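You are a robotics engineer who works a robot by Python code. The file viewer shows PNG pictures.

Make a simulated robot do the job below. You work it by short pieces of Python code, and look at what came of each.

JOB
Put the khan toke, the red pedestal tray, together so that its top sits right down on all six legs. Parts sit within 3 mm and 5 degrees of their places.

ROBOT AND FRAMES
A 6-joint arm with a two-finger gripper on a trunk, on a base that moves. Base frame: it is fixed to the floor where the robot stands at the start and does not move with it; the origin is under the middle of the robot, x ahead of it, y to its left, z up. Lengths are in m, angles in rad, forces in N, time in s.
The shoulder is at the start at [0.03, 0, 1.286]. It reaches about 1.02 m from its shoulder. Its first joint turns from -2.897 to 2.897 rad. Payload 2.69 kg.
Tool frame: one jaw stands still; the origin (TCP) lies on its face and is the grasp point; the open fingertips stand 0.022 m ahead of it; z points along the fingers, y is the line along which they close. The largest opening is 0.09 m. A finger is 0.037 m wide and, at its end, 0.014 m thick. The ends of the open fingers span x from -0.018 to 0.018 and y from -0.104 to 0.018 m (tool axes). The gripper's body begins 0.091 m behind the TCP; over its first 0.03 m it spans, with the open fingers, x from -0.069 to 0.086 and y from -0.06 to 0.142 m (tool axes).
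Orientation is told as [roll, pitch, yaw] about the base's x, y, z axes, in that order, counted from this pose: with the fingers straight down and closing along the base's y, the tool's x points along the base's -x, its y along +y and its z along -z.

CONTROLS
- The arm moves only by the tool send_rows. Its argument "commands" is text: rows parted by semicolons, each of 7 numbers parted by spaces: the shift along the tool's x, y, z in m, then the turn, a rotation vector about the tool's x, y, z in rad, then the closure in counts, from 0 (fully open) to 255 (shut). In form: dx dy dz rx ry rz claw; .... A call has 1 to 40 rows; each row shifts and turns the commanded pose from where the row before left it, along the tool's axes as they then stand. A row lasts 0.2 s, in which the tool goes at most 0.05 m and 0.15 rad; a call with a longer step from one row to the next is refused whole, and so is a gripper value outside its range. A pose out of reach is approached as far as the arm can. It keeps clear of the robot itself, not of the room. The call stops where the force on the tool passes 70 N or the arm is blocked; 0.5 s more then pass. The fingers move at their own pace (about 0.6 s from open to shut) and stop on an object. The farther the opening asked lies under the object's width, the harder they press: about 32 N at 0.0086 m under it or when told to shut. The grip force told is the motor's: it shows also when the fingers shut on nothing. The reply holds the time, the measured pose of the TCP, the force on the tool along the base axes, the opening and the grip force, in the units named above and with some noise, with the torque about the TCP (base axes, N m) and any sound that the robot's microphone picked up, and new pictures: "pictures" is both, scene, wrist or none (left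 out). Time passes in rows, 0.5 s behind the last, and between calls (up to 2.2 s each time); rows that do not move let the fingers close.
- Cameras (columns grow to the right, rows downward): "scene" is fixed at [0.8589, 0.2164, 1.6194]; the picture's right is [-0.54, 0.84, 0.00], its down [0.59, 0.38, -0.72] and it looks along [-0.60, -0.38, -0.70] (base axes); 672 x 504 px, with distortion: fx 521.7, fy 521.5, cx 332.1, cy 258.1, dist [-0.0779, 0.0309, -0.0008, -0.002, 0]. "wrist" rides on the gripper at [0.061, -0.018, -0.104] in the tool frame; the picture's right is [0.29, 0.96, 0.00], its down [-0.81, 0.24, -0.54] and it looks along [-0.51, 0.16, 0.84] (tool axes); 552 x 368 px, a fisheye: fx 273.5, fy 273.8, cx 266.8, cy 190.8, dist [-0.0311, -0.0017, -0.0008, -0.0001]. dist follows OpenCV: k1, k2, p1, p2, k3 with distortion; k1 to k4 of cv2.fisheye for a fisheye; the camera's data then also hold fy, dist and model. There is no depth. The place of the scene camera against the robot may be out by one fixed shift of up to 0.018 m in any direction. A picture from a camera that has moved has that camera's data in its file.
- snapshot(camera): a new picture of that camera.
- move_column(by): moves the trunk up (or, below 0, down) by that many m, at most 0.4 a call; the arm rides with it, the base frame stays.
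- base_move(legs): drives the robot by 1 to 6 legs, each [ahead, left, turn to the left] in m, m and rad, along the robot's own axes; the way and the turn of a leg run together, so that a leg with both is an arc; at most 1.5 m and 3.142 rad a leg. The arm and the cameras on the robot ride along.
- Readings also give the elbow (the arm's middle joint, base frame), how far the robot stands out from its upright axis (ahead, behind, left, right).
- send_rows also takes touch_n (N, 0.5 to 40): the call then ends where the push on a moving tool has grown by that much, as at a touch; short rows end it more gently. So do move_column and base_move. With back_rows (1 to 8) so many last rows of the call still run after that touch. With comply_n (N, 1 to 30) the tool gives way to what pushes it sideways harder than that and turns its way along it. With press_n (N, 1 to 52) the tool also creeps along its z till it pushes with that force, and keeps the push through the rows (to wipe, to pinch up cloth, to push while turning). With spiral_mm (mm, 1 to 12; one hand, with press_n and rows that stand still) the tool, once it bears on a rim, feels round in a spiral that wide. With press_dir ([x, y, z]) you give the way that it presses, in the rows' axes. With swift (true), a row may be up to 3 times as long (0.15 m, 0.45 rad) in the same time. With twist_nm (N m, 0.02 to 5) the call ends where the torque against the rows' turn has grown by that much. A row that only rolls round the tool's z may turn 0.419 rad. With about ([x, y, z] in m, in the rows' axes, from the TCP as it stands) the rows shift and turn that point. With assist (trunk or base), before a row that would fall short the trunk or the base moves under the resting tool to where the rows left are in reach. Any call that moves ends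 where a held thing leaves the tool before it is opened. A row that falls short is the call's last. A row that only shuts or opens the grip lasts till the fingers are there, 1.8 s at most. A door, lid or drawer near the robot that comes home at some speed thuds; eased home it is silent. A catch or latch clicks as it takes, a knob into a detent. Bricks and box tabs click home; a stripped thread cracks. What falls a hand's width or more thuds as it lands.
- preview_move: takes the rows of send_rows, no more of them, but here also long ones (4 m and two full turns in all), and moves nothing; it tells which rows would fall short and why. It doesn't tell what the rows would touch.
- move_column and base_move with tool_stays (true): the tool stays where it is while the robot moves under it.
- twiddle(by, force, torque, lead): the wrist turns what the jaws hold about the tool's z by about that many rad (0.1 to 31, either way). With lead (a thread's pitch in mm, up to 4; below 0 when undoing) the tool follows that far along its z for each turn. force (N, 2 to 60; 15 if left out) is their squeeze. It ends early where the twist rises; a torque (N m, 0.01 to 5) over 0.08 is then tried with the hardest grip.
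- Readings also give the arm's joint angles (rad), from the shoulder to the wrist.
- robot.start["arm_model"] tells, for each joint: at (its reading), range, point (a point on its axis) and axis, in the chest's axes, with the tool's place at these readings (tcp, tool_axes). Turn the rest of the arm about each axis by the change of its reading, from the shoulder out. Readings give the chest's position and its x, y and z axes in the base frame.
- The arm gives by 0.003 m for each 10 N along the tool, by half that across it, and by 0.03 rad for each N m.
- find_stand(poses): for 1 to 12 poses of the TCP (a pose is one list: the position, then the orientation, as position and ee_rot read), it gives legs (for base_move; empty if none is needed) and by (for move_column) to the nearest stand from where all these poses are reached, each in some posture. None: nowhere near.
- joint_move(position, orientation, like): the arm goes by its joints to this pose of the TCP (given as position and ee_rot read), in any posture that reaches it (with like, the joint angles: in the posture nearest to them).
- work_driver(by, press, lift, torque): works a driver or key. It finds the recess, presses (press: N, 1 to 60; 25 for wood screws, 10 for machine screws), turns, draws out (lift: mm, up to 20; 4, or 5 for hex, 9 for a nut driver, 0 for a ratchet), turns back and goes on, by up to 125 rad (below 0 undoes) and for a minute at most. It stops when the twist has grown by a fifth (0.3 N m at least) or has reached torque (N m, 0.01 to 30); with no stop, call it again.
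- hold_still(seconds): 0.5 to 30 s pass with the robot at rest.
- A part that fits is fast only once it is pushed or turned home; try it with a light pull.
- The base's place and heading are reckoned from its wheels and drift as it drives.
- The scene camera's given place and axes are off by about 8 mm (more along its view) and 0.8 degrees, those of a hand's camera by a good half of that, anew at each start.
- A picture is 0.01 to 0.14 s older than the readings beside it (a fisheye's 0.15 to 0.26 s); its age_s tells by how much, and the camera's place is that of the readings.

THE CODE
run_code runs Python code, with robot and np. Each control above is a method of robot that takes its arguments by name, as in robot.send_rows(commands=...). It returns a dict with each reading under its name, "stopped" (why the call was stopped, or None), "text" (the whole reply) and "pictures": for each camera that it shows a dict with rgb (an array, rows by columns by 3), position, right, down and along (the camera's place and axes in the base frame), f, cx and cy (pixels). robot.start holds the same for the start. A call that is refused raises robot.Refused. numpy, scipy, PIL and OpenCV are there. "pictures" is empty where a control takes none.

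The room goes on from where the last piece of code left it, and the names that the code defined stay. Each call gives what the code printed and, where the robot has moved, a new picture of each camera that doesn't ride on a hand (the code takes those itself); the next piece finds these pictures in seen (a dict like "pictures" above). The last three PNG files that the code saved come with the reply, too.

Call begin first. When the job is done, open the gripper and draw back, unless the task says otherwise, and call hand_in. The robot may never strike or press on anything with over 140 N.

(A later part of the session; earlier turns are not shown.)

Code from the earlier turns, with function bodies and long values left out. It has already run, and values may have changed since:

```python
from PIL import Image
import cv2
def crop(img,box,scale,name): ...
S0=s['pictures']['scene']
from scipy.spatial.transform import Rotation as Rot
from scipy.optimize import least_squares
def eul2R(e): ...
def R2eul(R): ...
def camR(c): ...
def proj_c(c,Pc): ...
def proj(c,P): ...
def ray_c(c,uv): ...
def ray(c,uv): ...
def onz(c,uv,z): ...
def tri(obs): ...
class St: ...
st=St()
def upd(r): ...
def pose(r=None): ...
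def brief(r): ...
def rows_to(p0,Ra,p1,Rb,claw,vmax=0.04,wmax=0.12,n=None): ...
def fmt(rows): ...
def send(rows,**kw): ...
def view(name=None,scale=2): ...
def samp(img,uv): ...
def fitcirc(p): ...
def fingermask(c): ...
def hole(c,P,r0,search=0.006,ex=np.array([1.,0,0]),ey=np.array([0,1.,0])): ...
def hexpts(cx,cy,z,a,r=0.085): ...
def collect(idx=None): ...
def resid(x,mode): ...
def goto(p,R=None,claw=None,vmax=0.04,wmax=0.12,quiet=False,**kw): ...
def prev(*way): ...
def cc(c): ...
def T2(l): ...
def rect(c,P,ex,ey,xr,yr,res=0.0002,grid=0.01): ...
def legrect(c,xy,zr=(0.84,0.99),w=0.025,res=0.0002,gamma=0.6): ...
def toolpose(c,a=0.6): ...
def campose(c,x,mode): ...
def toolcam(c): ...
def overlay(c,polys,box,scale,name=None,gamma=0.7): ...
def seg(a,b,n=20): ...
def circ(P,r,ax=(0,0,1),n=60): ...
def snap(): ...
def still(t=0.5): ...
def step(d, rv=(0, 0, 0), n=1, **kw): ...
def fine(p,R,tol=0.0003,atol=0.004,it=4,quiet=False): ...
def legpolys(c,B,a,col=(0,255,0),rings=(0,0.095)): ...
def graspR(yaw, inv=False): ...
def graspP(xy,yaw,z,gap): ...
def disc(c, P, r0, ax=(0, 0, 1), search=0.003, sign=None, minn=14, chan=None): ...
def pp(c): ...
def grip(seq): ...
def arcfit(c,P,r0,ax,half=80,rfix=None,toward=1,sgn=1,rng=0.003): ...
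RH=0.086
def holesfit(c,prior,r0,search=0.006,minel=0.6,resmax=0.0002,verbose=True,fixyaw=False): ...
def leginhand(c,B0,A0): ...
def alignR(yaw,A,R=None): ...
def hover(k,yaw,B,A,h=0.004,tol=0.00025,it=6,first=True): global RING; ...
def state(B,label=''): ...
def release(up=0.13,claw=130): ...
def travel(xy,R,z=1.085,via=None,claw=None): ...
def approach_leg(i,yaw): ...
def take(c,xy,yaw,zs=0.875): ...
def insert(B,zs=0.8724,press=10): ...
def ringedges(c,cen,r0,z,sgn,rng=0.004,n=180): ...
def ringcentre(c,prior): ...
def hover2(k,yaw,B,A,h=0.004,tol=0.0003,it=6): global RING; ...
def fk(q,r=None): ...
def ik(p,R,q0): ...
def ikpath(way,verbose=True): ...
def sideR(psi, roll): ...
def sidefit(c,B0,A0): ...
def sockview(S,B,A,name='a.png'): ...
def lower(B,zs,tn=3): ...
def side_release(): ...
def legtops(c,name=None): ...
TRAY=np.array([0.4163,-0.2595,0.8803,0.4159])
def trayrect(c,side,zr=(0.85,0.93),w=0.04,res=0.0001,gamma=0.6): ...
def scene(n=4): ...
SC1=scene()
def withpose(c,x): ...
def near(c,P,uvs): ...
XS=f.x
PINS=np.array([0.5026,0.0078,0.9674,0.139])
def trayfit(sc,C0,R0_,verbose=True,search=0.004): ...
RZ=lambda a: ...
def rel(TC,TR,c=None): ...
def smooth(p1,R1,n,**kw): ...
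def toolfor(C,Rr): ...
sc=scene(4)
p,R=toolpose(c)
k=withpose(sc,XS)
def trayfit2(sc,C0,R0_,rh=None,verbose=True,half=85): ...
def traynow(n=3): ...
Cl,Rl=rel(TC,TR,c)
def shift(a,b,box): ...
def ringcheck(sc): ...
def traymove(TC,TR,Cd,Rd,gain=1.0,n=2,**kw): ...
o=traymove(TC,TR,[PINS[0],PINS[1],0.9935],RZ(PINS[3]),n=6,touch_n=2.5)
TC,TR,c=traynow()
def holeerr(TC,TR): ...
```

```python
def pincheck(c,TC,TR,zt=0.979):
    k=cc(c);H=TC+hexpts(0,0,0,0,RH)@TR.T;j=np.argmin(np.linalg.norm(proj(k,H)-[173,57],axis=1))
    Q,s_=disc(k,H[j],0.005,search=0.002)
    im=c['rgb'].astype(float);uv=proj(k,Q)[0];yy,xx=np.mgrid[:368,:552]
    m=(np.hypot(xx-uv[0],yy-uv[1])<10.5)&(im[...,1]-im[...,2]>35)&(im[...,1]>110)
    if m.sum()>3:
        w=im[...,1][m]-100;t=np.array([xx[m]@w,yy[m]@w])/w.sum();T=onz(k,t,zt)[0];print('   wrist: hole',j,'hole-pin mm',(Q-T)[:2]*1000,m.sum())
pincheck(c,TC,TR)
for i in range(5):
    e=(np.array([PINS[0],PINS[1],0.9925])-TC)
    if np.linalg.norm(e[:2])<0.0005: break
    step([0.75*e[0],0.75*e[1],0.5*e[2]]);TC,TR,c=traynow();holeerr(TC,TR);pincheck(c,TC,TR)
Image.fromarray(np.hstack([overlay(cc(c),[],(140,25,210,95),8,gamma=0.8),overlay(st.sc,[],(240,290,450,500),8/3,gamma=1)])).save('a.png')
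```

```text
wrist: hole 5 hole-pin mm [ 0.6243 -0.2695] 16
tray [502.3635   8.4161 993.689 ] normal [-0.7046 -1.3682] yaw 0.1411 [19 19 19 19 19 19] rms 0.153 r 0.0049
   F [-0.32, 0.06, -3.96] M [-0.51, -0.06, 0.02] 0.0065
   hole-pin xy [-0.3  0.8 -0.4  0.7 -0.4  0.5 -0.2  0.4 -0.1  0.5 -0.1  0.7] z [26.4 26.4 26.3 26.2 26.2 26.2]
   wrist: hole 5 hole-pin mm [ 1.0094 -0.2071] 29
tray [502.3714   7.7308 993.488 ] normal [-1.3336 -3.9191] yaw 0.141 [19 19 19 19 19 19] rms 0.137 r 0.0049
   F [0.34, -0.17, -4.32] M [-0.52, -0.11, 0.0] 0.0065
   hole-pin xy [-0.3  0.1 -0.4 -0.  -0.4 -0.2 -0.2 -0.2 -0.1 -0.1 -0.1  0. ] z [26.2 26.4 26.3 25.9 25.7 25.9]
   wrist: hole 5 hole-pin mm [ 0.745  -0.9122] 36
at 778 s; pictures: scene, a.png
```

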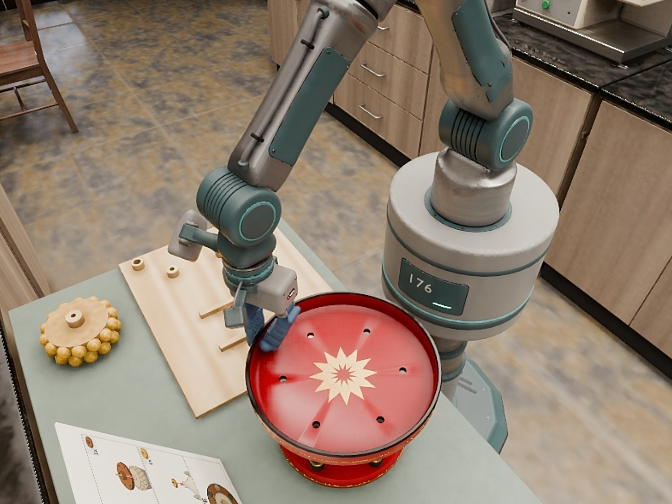

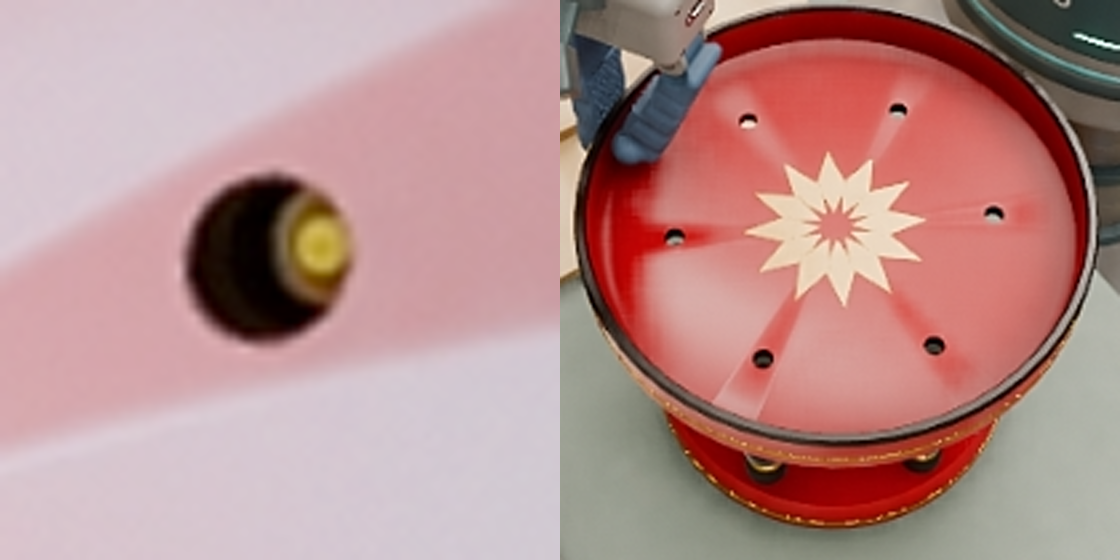

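```python
for i in range(9):
    e=(np.array([PINS[0],PINS[1]+0.0002])-TC[:2])
    o=step([0.4*e[0],0.4*e[1],-0.0025],n=3,touch_n=3)
    if o['stopped']: print(o['stopped'][:50])
    TC,TR,c=traynow(2);holeerr(TC,TR)
    Fz=st.r['mean force'][2]
    if o['stopped'] or Fz>-2.0: break
Image.fromarray(np.hstack([overlay(cc(c),[],(140,25,210,95),10,gamma=0.8),overlay(st.sc,[],(240,290,450,500),10/3,gamma=1)])).save('a.png')
```

```text
tray [502.2285   6.7907 990.6956] normal [-1.3166 -2.9477] yaw 0.1423 [19 19 19 19 19 19] rms 0.127 r 0.0049
   F [-0.17, 0.17, -3.75] M [-0.52, -0.06, 0.02] 0.0065
   hole-pin xy [-0.4 -0.7 -0.6 -0.9 -0.6 -1.2 -0.3 -1.3 -0.1 -1.1 -0.2 -0.8] z [23.4 23.6 23.4 23.1 23.  23.2]
tray [501.6148   8.0114 987.805 ] normal [-0.5443 -0.8182] yaw 0.1414 [19 19 19 19 19 19] rms 0.132 r 0.0049
   F [-0.17, -0.03, -4.06] M [-0.54, -0.06, 0.01] 0.0065
   hole-pin xy [-1.   0.4 -1.2  0.3 -1.1  0.1 -1.   0.  -0.8  0.1 -0.8  0.3] z [20.5 20.5 20.4 20.3 20.3 20.4]
tray [502.1831   7.3688 985.0109] normal [ 0.1141 -0.2614] yaw 0.141 [19 19 19 19 19 19] rms 0.139 r 0.0049
   F [-0.15, -0.04, -3.91] M [-0.53, -0.05, 0.0] 0.0065
   hole-pin xy [-0.4 -0.3 -0.6 -0.4 -0.6 -0.5 -0.4 -0.6 -0.3 -0.5 -0.3 -0.3] z [17.6 17.6 17.6 17.6 17.6 17.6]
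tray [503.4758   8.1023 984.2958] normal [-1.5704 -0.7054] yaw 0.1415 [19 19 19 19 19 19] rms 0.134 r 0.0049
   F [0.21, -0.13, -3.96] M [-0.51, -0.12, 0.05] 0.0065
   hole-pin xy [0.8 0.5 0.7 0.4 0.7 0.2 0.9 0.1 1.1 0.2 1.  0.4] z [17.  17.  16.9 16.8 16.8 16.9]
tray [502.7687   8.9208 981.4518] normal [-2.0283  2.4047] yaw 0.1415 [19 19 19 19 19 19] rms 0.169 r 0.0049
   F [0.01, -0.44, -4.03] M [-0.54, -0.06, -0.02] 0.0065
   hole-pin xy [ 0.1  1.3 -0.   1.2  0.   1.   0.2  0.9  0.4  1.   0.3  1.3] z [14.2 13.9 13.8 13.9 14.2 14.3]
tray [502.7433   8.0869 979.4167] normal [-0.6474  1.3538] yaw 0.141 [19 19 19 19 17 19] rms 0.193 r 0.0049
   F [0.32, -0.21, -3.68] M [-0.54, -0.07, 0.02] 0.0065
   hole-pin xy [ 0.1  0.5 -0.   0.4  0.   0.2  0.2  0.1  0.3  0.2  0.3  0.4] z [12.1 11.9 11.9 12.  12.1 12.1]
tray [503.8149   8.004  979.1088] normal [ 2.3002 -3.8051] yaw 0.1408 [12 19 19 17  8  8] rms 0.211 r 0.0049
   F [-0.28, -0.13, -2.12] M [-0.45, -0.12, 0.01] 0.0065
   hole-pin xy [1.2 0.4 1.1 0.3 1.1 0.1 1.2 0.1 1.4 0.1 1.3 0.3] z [11.6 11.9 12.1 11.9 11.5 11.3]
stopped in row 3: the force on the tool changed by
tray [503.1635   7.7658 978.5591] normal [2.4406 1.0163] yaw 0.1407 [16 19 19 19  8  6] rms 0.228 r 0.0049
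   F [0.24, -0.11, -3.84] M [-0.49, -0.12, 0.01] 0.0065
   hole-pin xy [ 0.5  0.1  0.4  0.   0.4 -0.1  0.6 -0.2  0.7 -0.1  0.7  0.1] z [10.9 11.  11.2 11.4 11.3 11.1]
at 793 s; pictures: scene, a.png
```

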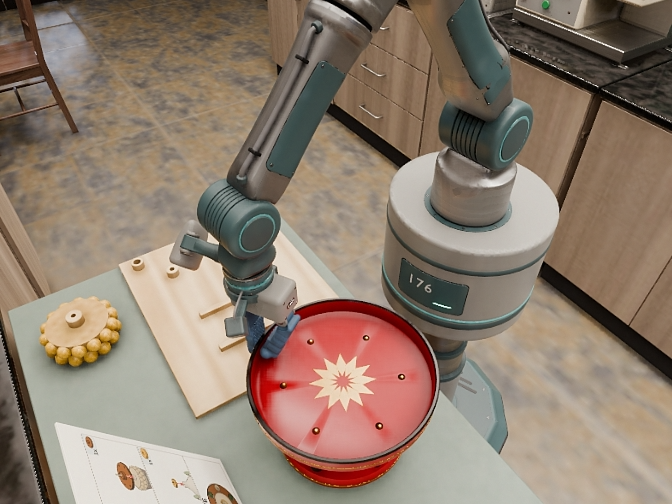

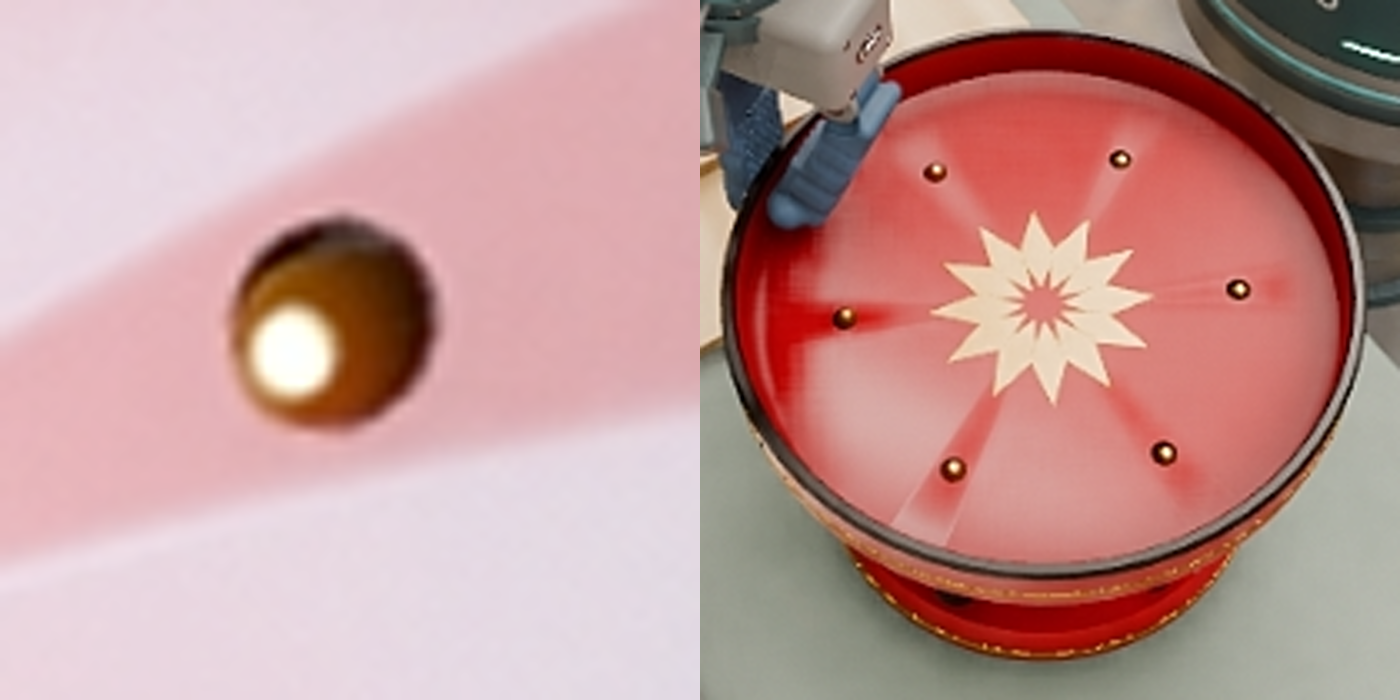

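```python
for i in range(6):
    o=step([0,0,-0.0006],n=2)
    TC,TR,c=traynow(2)
    Fz=st.r['mean force'][2]
    if Fz>-1.2: break
print(st.r['text'])
```

```text
tray [502.7569   7.8936 978.6482] normal [1.9918 0.1436] yaw 0.1399 [19 19 19 19  9  9] rms 0.172 r 0.0049
   F [0.37, 0.22, -2.77] M [-0.44, -0.13, 0.03] 0.0065
tray [502.9627   7.6451 978.3709] normal [ 1.2827 -1.951 ] yaw 0.1406 [19 19 19 19  6  6] rms 0.225 r 0.0049
   F [-0.1, 0.18, -0.52] M [-0.34, -0.18, -0.03] 0.0065
t: 795.4
position: [0.5228, -0.1258, 0.997]
ee_rot: [-0.018, -0.005, -3.002]
wrist_force: [0.4, 0.6, -0.3]
mean force: [-0.1, 0.18, -0.52]
moment: [-0.34, -0.18, -0.03]
opening: 0.0065
finger_force: 30.1
joint angles: [0.258, 0.522, 0.0, 1.92, 0.023, 0.709, 2.728]
elbow: [0.2586, -0.0597, 1.4968]
trunk travel left (down, up): [-0.235, 0.305]
robot x, y, heading: [0.0008, 0.0019, -0.004]
stands out: [0.608, 0.27, 0.27, 0.285]
chest position: [0.0033, -0.0015, 1.1659]
chest axes: [[1.0, 0.0, -0.003], [0.0, 1.0, 0.0006], [0.003, -0.0006, 1.0]]
at 795 s; pictures: scene
```

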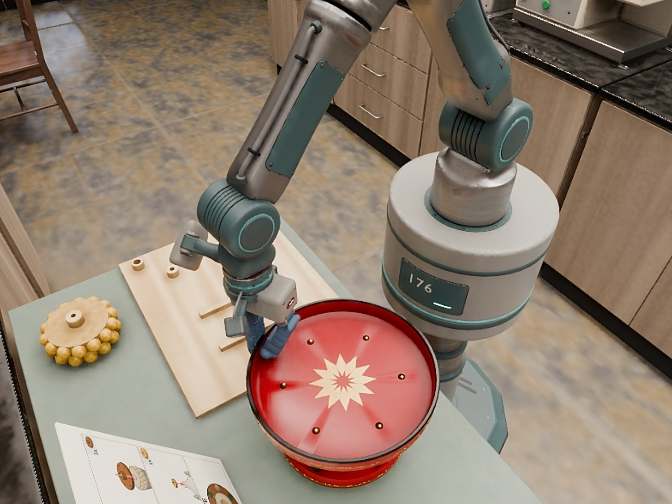

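```python
o=grip([250,245,240,236,232,228,222,215,205,195,185,185,185]);brief(o)
h=still();print(h['mean force'],h['moment'])
p,R=pose();y=R[:,1].copy();y[2]=0
o=step(0.006*y+[0,0,0.002],n=3,touch_n=3);brief(o)
o=step([0,0,0.05],n=8,touch_n=3);brief(o)
assert not o['stopped']
o=step([0,0,0.06],n=3);brief(o)
goto([0.42,-0.28,1.13],[0,0,-2.2],claw=0)
sc=scene(4);TC,TR=trayfit2(sc,TC,TR,0.0049)
crop(sc['rgb'],(235,285,450,500),5,'a.png')
```

```text
t 798.2 pos [0.5211, -0.1256, 0.9967] rot [-0.015, -0.008, -3.003] F [0.1, -0.8, 0.2] M [-0.03, -0.02, 0.04] open 0.0249 0.0 stop None
[0.18, -0.79, -0.63] [-0.02, -0.04, 0.01]
t 799.6 pos [0.5238, -0.1323, 0.9993] rot [-0.015, -0.008, -3.001] F [-0.4, -0.2, 0.8] M [0.0, 0.0, 0.02] open 0.0249 0.1 stop None
t 802.4 pos [0.5226, -0.1296, 1.048] rot [-0.015, -0.008, -3.001] F [-0.1, -0.1, -0.3] M [0.03, 0.01, 0.02] open 0.0249 0.0 stop None
t 803.5 pos [0.5232, -0.1315, 1.1105] rot [-0.015, -0.008, -3.003] F [-0.3, 0.6, 1.2] M [0.0, 0.02, 0.0] open 0.0249 0.2 stop None
t 805.4 pos [0.4182, -0.2794, 1.1271] rot [0.004, 0.001, -2.201] F [0.0, 0.0, 0.1] M [-0.02, -0.01, -0.02] open 0.0898 0.1 stop None
tray [503.1984   7.9595 977.824 ] normal [-6.6328  0.1035] yaw 0.1426 [15 19 16 13  8  9] rms 0.224 r 0.0049
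at 805 s; pictures: scene, a.png
```

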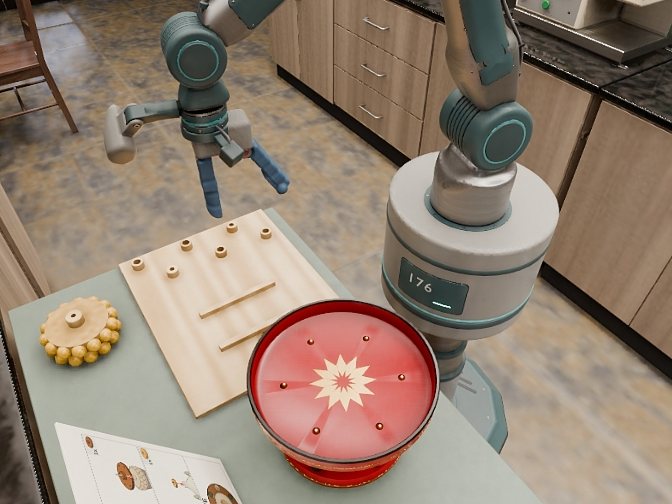

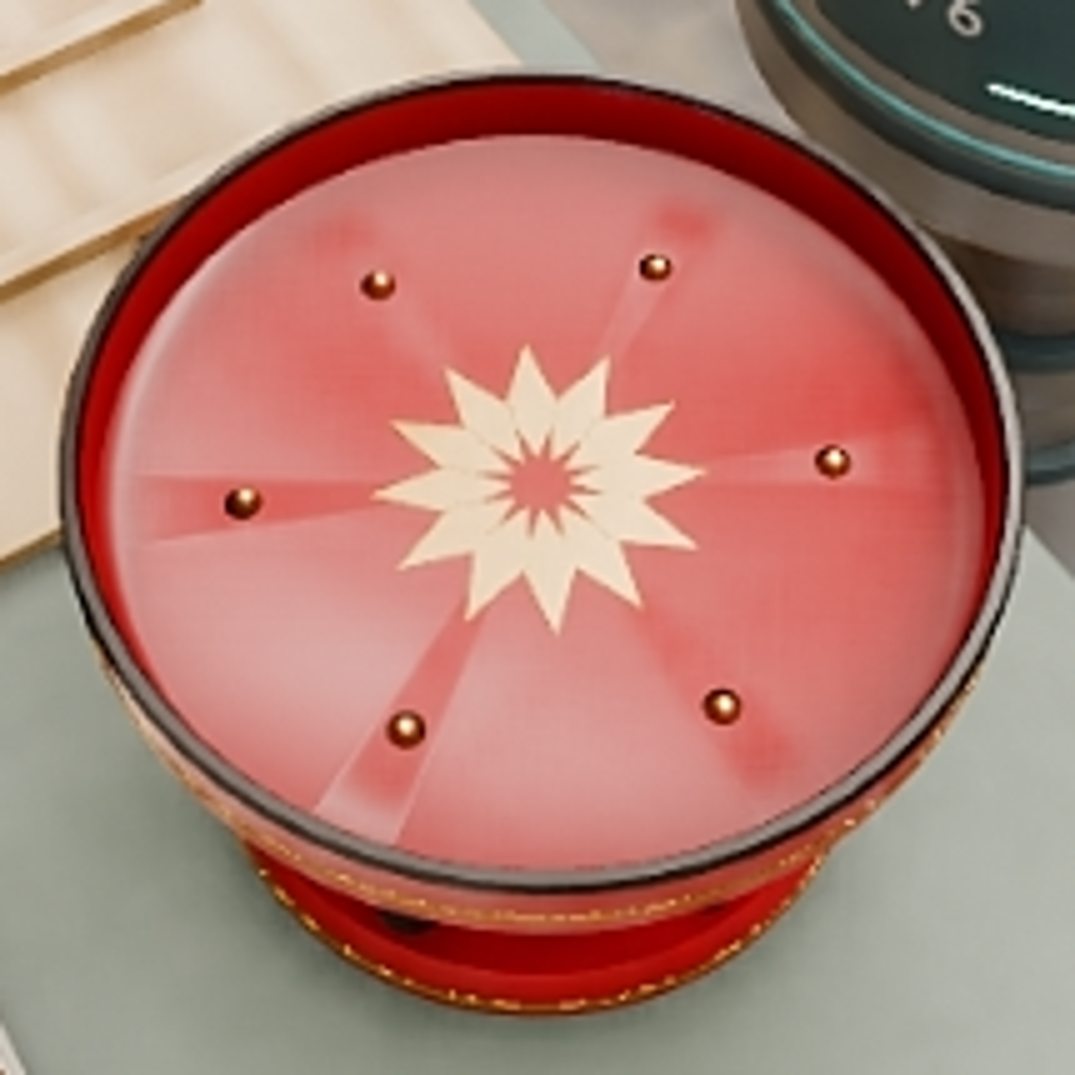

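```python
ps=np.radians(38)
way=[([0.42,-0.30,1.14],[0,0,-0.7]),([0.40,-0.30,1.14],[0,0,ps]),([0.42,-0.27,1.12],eul2R([0,-0.8,ps])),([0.44,-0.24,1.09],sideR(ps,0)),([0.45,-0.21,1.022],sideR(ps,0))]
ikpath(way);t=prev(*way)
if 'every row' in t:
    st.claw=130
    for p,R in way[:4]: o=goto(p,R,quiet=True)
    o=goto(*way[4],vmax=0.01,touch_n=4)
    still();cs=[snap() for _ in range(4)];c=cs[0];c['rgb']=np.mean([x['rgb'] for x in cs],0).astype(np.uint8)
    k=cc(c);print(k['position'])
    overlay(k,[],(0,0,552,368),2,'a.png',gamma=0.7)
    C=np.array([PINS[0],PINS[1],0]);v=C-k['position'];v[2]=0;v/=np.linalg.norm(v)
    dd=dict(k);dd['rgb']=(255*(k['rgb']/255.)**0.6).astype(np.uint8)
    Image.fromarray(rect(dd,C,np.array([v[1],-v[0],0]),np.array([0,0,1.]),(-0.16,0.16),(0.81,1.04),0.00025,grid=0)).save('b.png')
```

```text
[0.66 0.29 0.   1.84 0.   1.01 0.04] err 0.0000 maxstep 0.14  wrist [ 0.4199 -0.3001  1.378 ] elbow [ 0.1535 -0.092   1.5434]
[ 0.69  0.26  0.    1.89  0.    1.   -1.35] err 0.0000 maxstep 0.12  wrist [ 0.4   -0.3    1.378] elbow [ 0.1409 -0.0868  1.5485]
[ 0.98  0.34  0.    2.06  0.95  1.07 -2.27] err 0.0000 maxstep 0.09  wrist [ 0.2855 -0.3751  1.2858] elbow [ 0.1285 -0.1409  1.5352]
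[ 1.05  0.74  0.    2.11  1.43  1.61 -2.86] err 0.0000 maxstep 0.06  wrist [ 0.2525 -0.3865  1.0901] elbow [ 0.182  -0.2615  1.438 ]
[ 1.    0.9   0.    2.12  1.48  1.58 -3.02] err 0.0000 maxstep 0.01 LIMIT wrist [ 0.2625 -0.3565  1.0221] elbow [ 0.2168 -0.2846  1.3887]
13 every row is in reach
t 818.9 pos [0.4514, -0.21, 1.0225] rot [0.277, -1.566, 0.39] F [-0.3, 0.6, -0.4] M [0.0, -0.04, -0.01] open 0.0445 0.1 stop None
[ 0.3802 -0.291   0.9611]
at 819 s; pictures: scene, a.png, b.png
```

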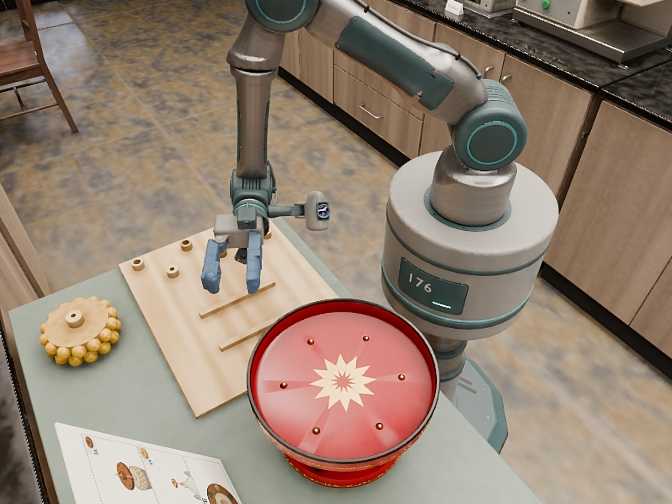

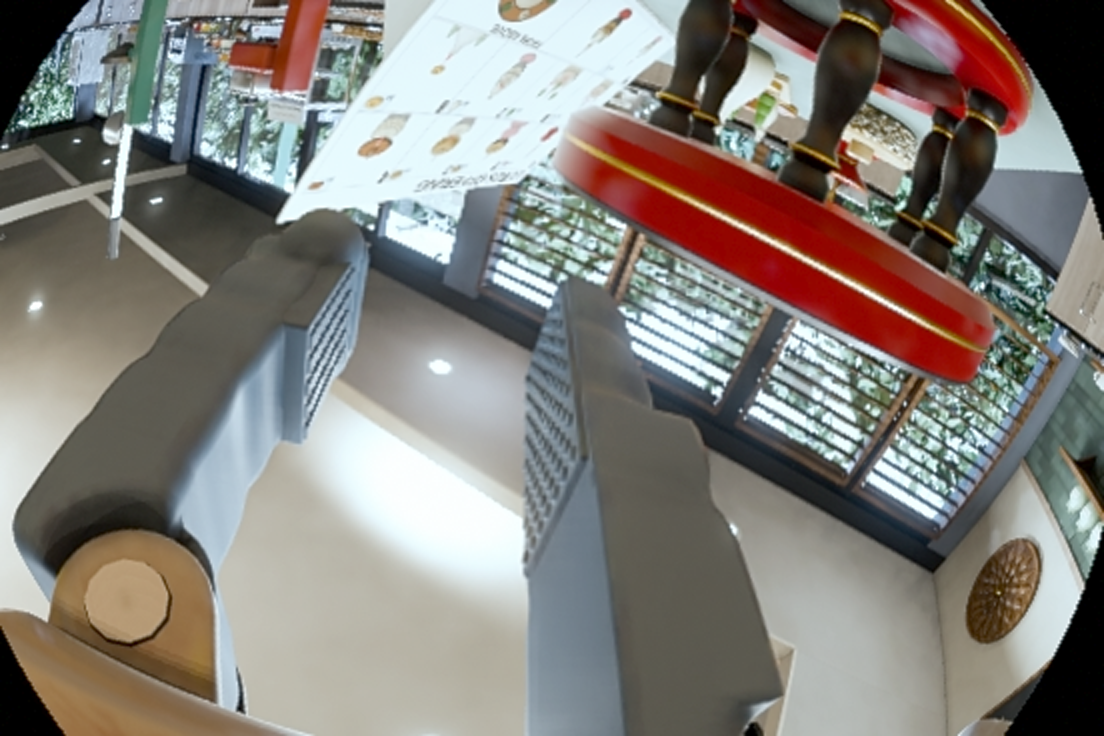

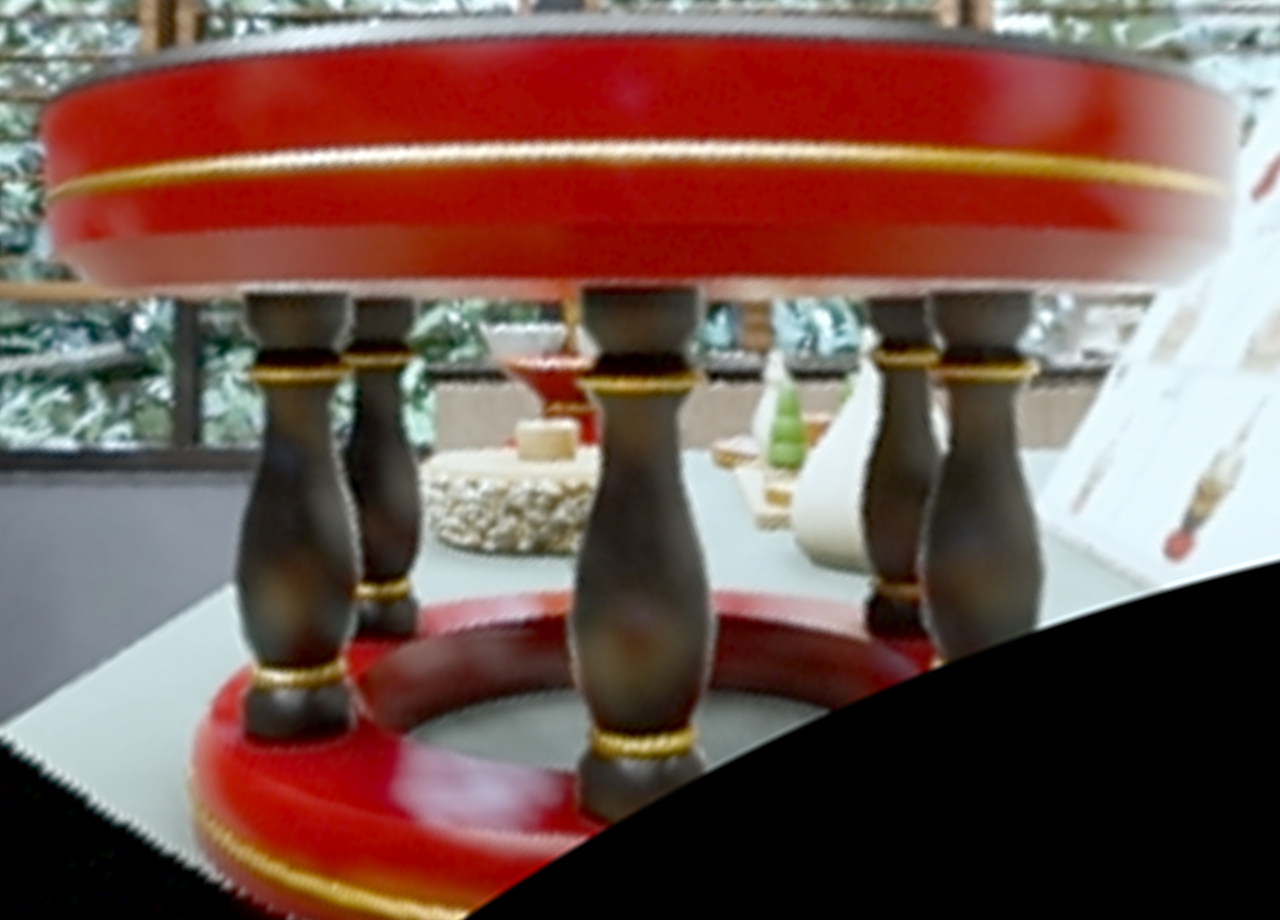

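```python
o=goto([0.50,-0.235,1.01],eul2R([0,-1.40,np.radians(45)]),vmax=0.01,touch_n=4)
still();cs=[snap() for _ in range(4)];c=cs[0];c['rgb']=np.mean([x['rgb'] for x in cs],0).astype(np.uint8)
k=cc(c);print(k['position'])
C=np.array([PINS[0],PINS[1],0]);v=C-k['position'];v[2]=0;v/=np.linalg.norm(v)
dd=dict(k);dd['rgb']=(255*(k['rgb']/255.)**0.6).astype(np.uint8)
Image.fromarray(rect(dd,C,np.array([v[1],-v[0],0]),np.array([0,0,1.]),(-0.16,0.16),(0.81,1.04),0.00025,grid=0)).save('b.png')
way=[([0.45,-0.29,1.11],eul2R([0,-1.3,0.66])),([0.38,-0.35,1.15],eul2R([0,-0.6,0.5])),([0.30,-0.40,1.17],[0,0,0])]
t=prev(*way)
if 'every row' in t:
    for p,R in way: o=goto(p,R,claw=0)
h=still(3);brief(h)
sc=scene(4);TC,TR=trayfit2(sc,TC,TR,0.0049)
print('garland',shift(S0,sc,(35,290,125,370)),'card',shift(S0,sc,(50,420,230,500)),'board',shift(S0,sc,(175,385,225,420)))
```

```text
t 822.1 pos [0.4985, -0.2358, 1.0096] rot [0.003, -1.395, 0.78] F [-0.1, 0.2, 0.5] M [0.0, 0.0, -0.01] open 0.0445 0.0 stop None
[ 0.4308 -0.3306  0.9675]
5 every row is in reach
t 824.1 pos [0.4489, -0.2886, 1.1076] rot [0.005, -1.306, 0.655] F [0.2, 0.5, 1.1] M [-0.01, -0.03, -0.01] open 0.0896 0.1 stop None
t 826.1 pos [0.3797, -0.3511, 1.1524] rot [-0.003, -0.597, 0.499] F [0.8, 0.5, 0.2] M [-0.01, -0.03, -0.02] open 0.0896 0.0 stop None
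t 828.7 pos [0.2992, -0.3997, 1.1683] rot [-0.003, 0.0, 0.002] F [0.5, 0.4, -0.5] M [0.01, -0.02, 0.03] open 0.0896 0.0 stop None
t 831.7 pos [0.299, -0.3997, 1.1683] rot [-0.003, 0.0, 0.002] F [-1.0, 0.1, 1.2] M [0.01, -0.06, 0.02] open 0.0896 0.2 stop None
tray [503.0451   7.8755 977.518 ] normal [-5.9184  1.4103] yaw 0.1426 [15 19 15 13  7 10] rms 0.224 r 0.0049
garland (0.998, array([-0.0141,  0.0297], dtype=float32)) card (0.987, array([-0.0494, -0.0003], dtype=float32)) board (0.98, array([-0.0008, -0.0677], dtype=float32))
at 832 s; pictures: scene, b.png
```

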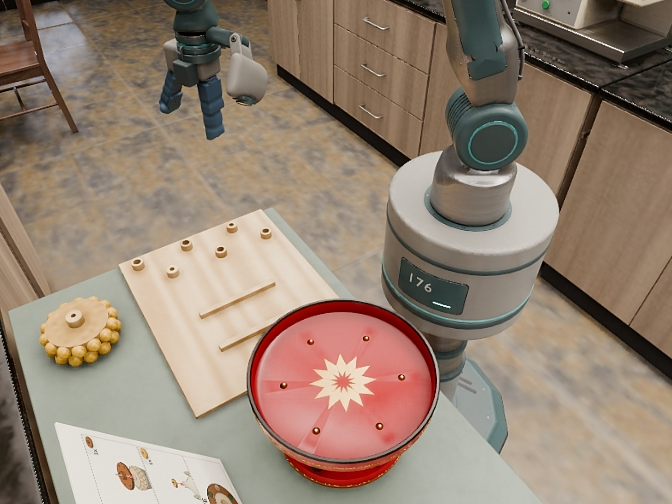

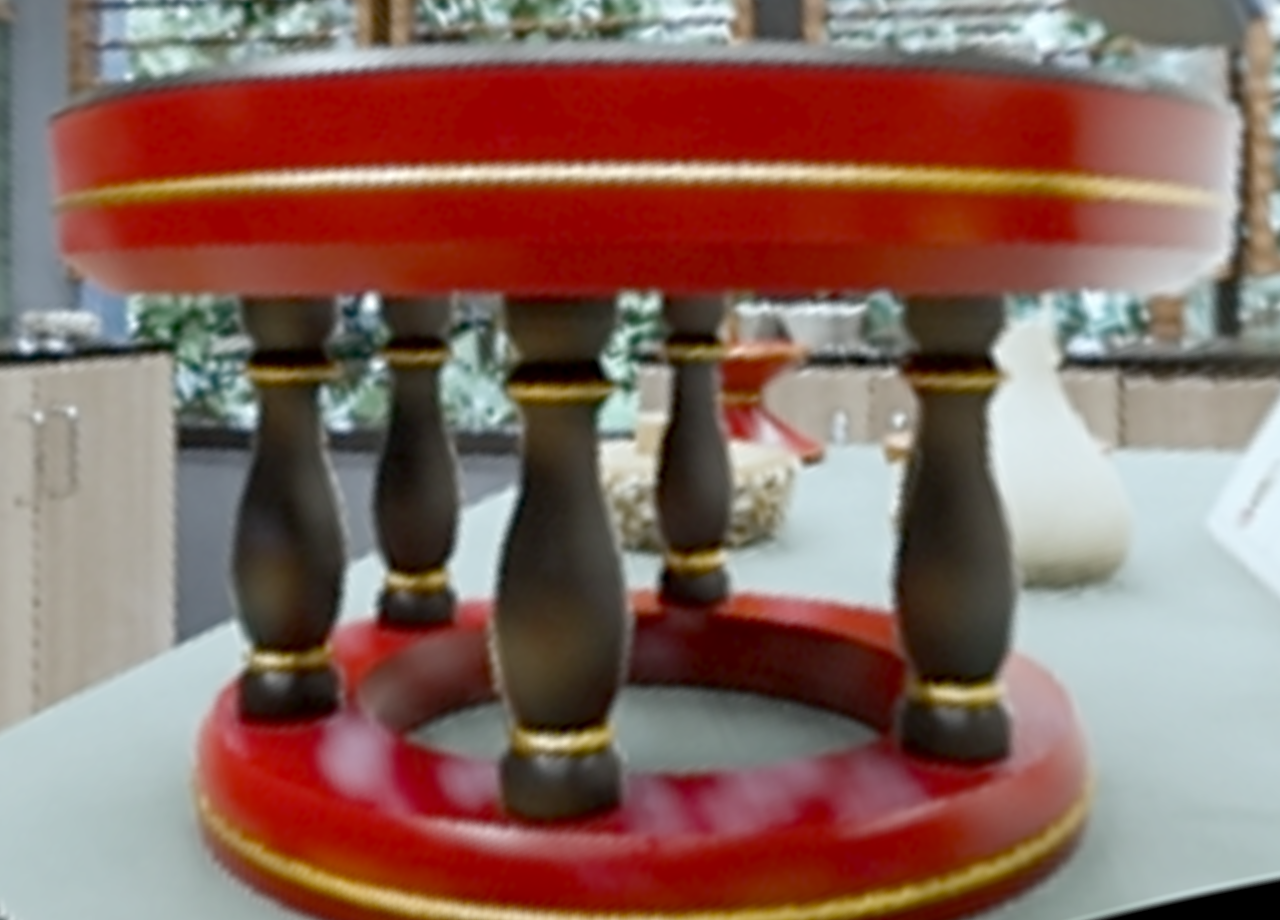

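Request:
hand_in()

```text
Handed in.
```

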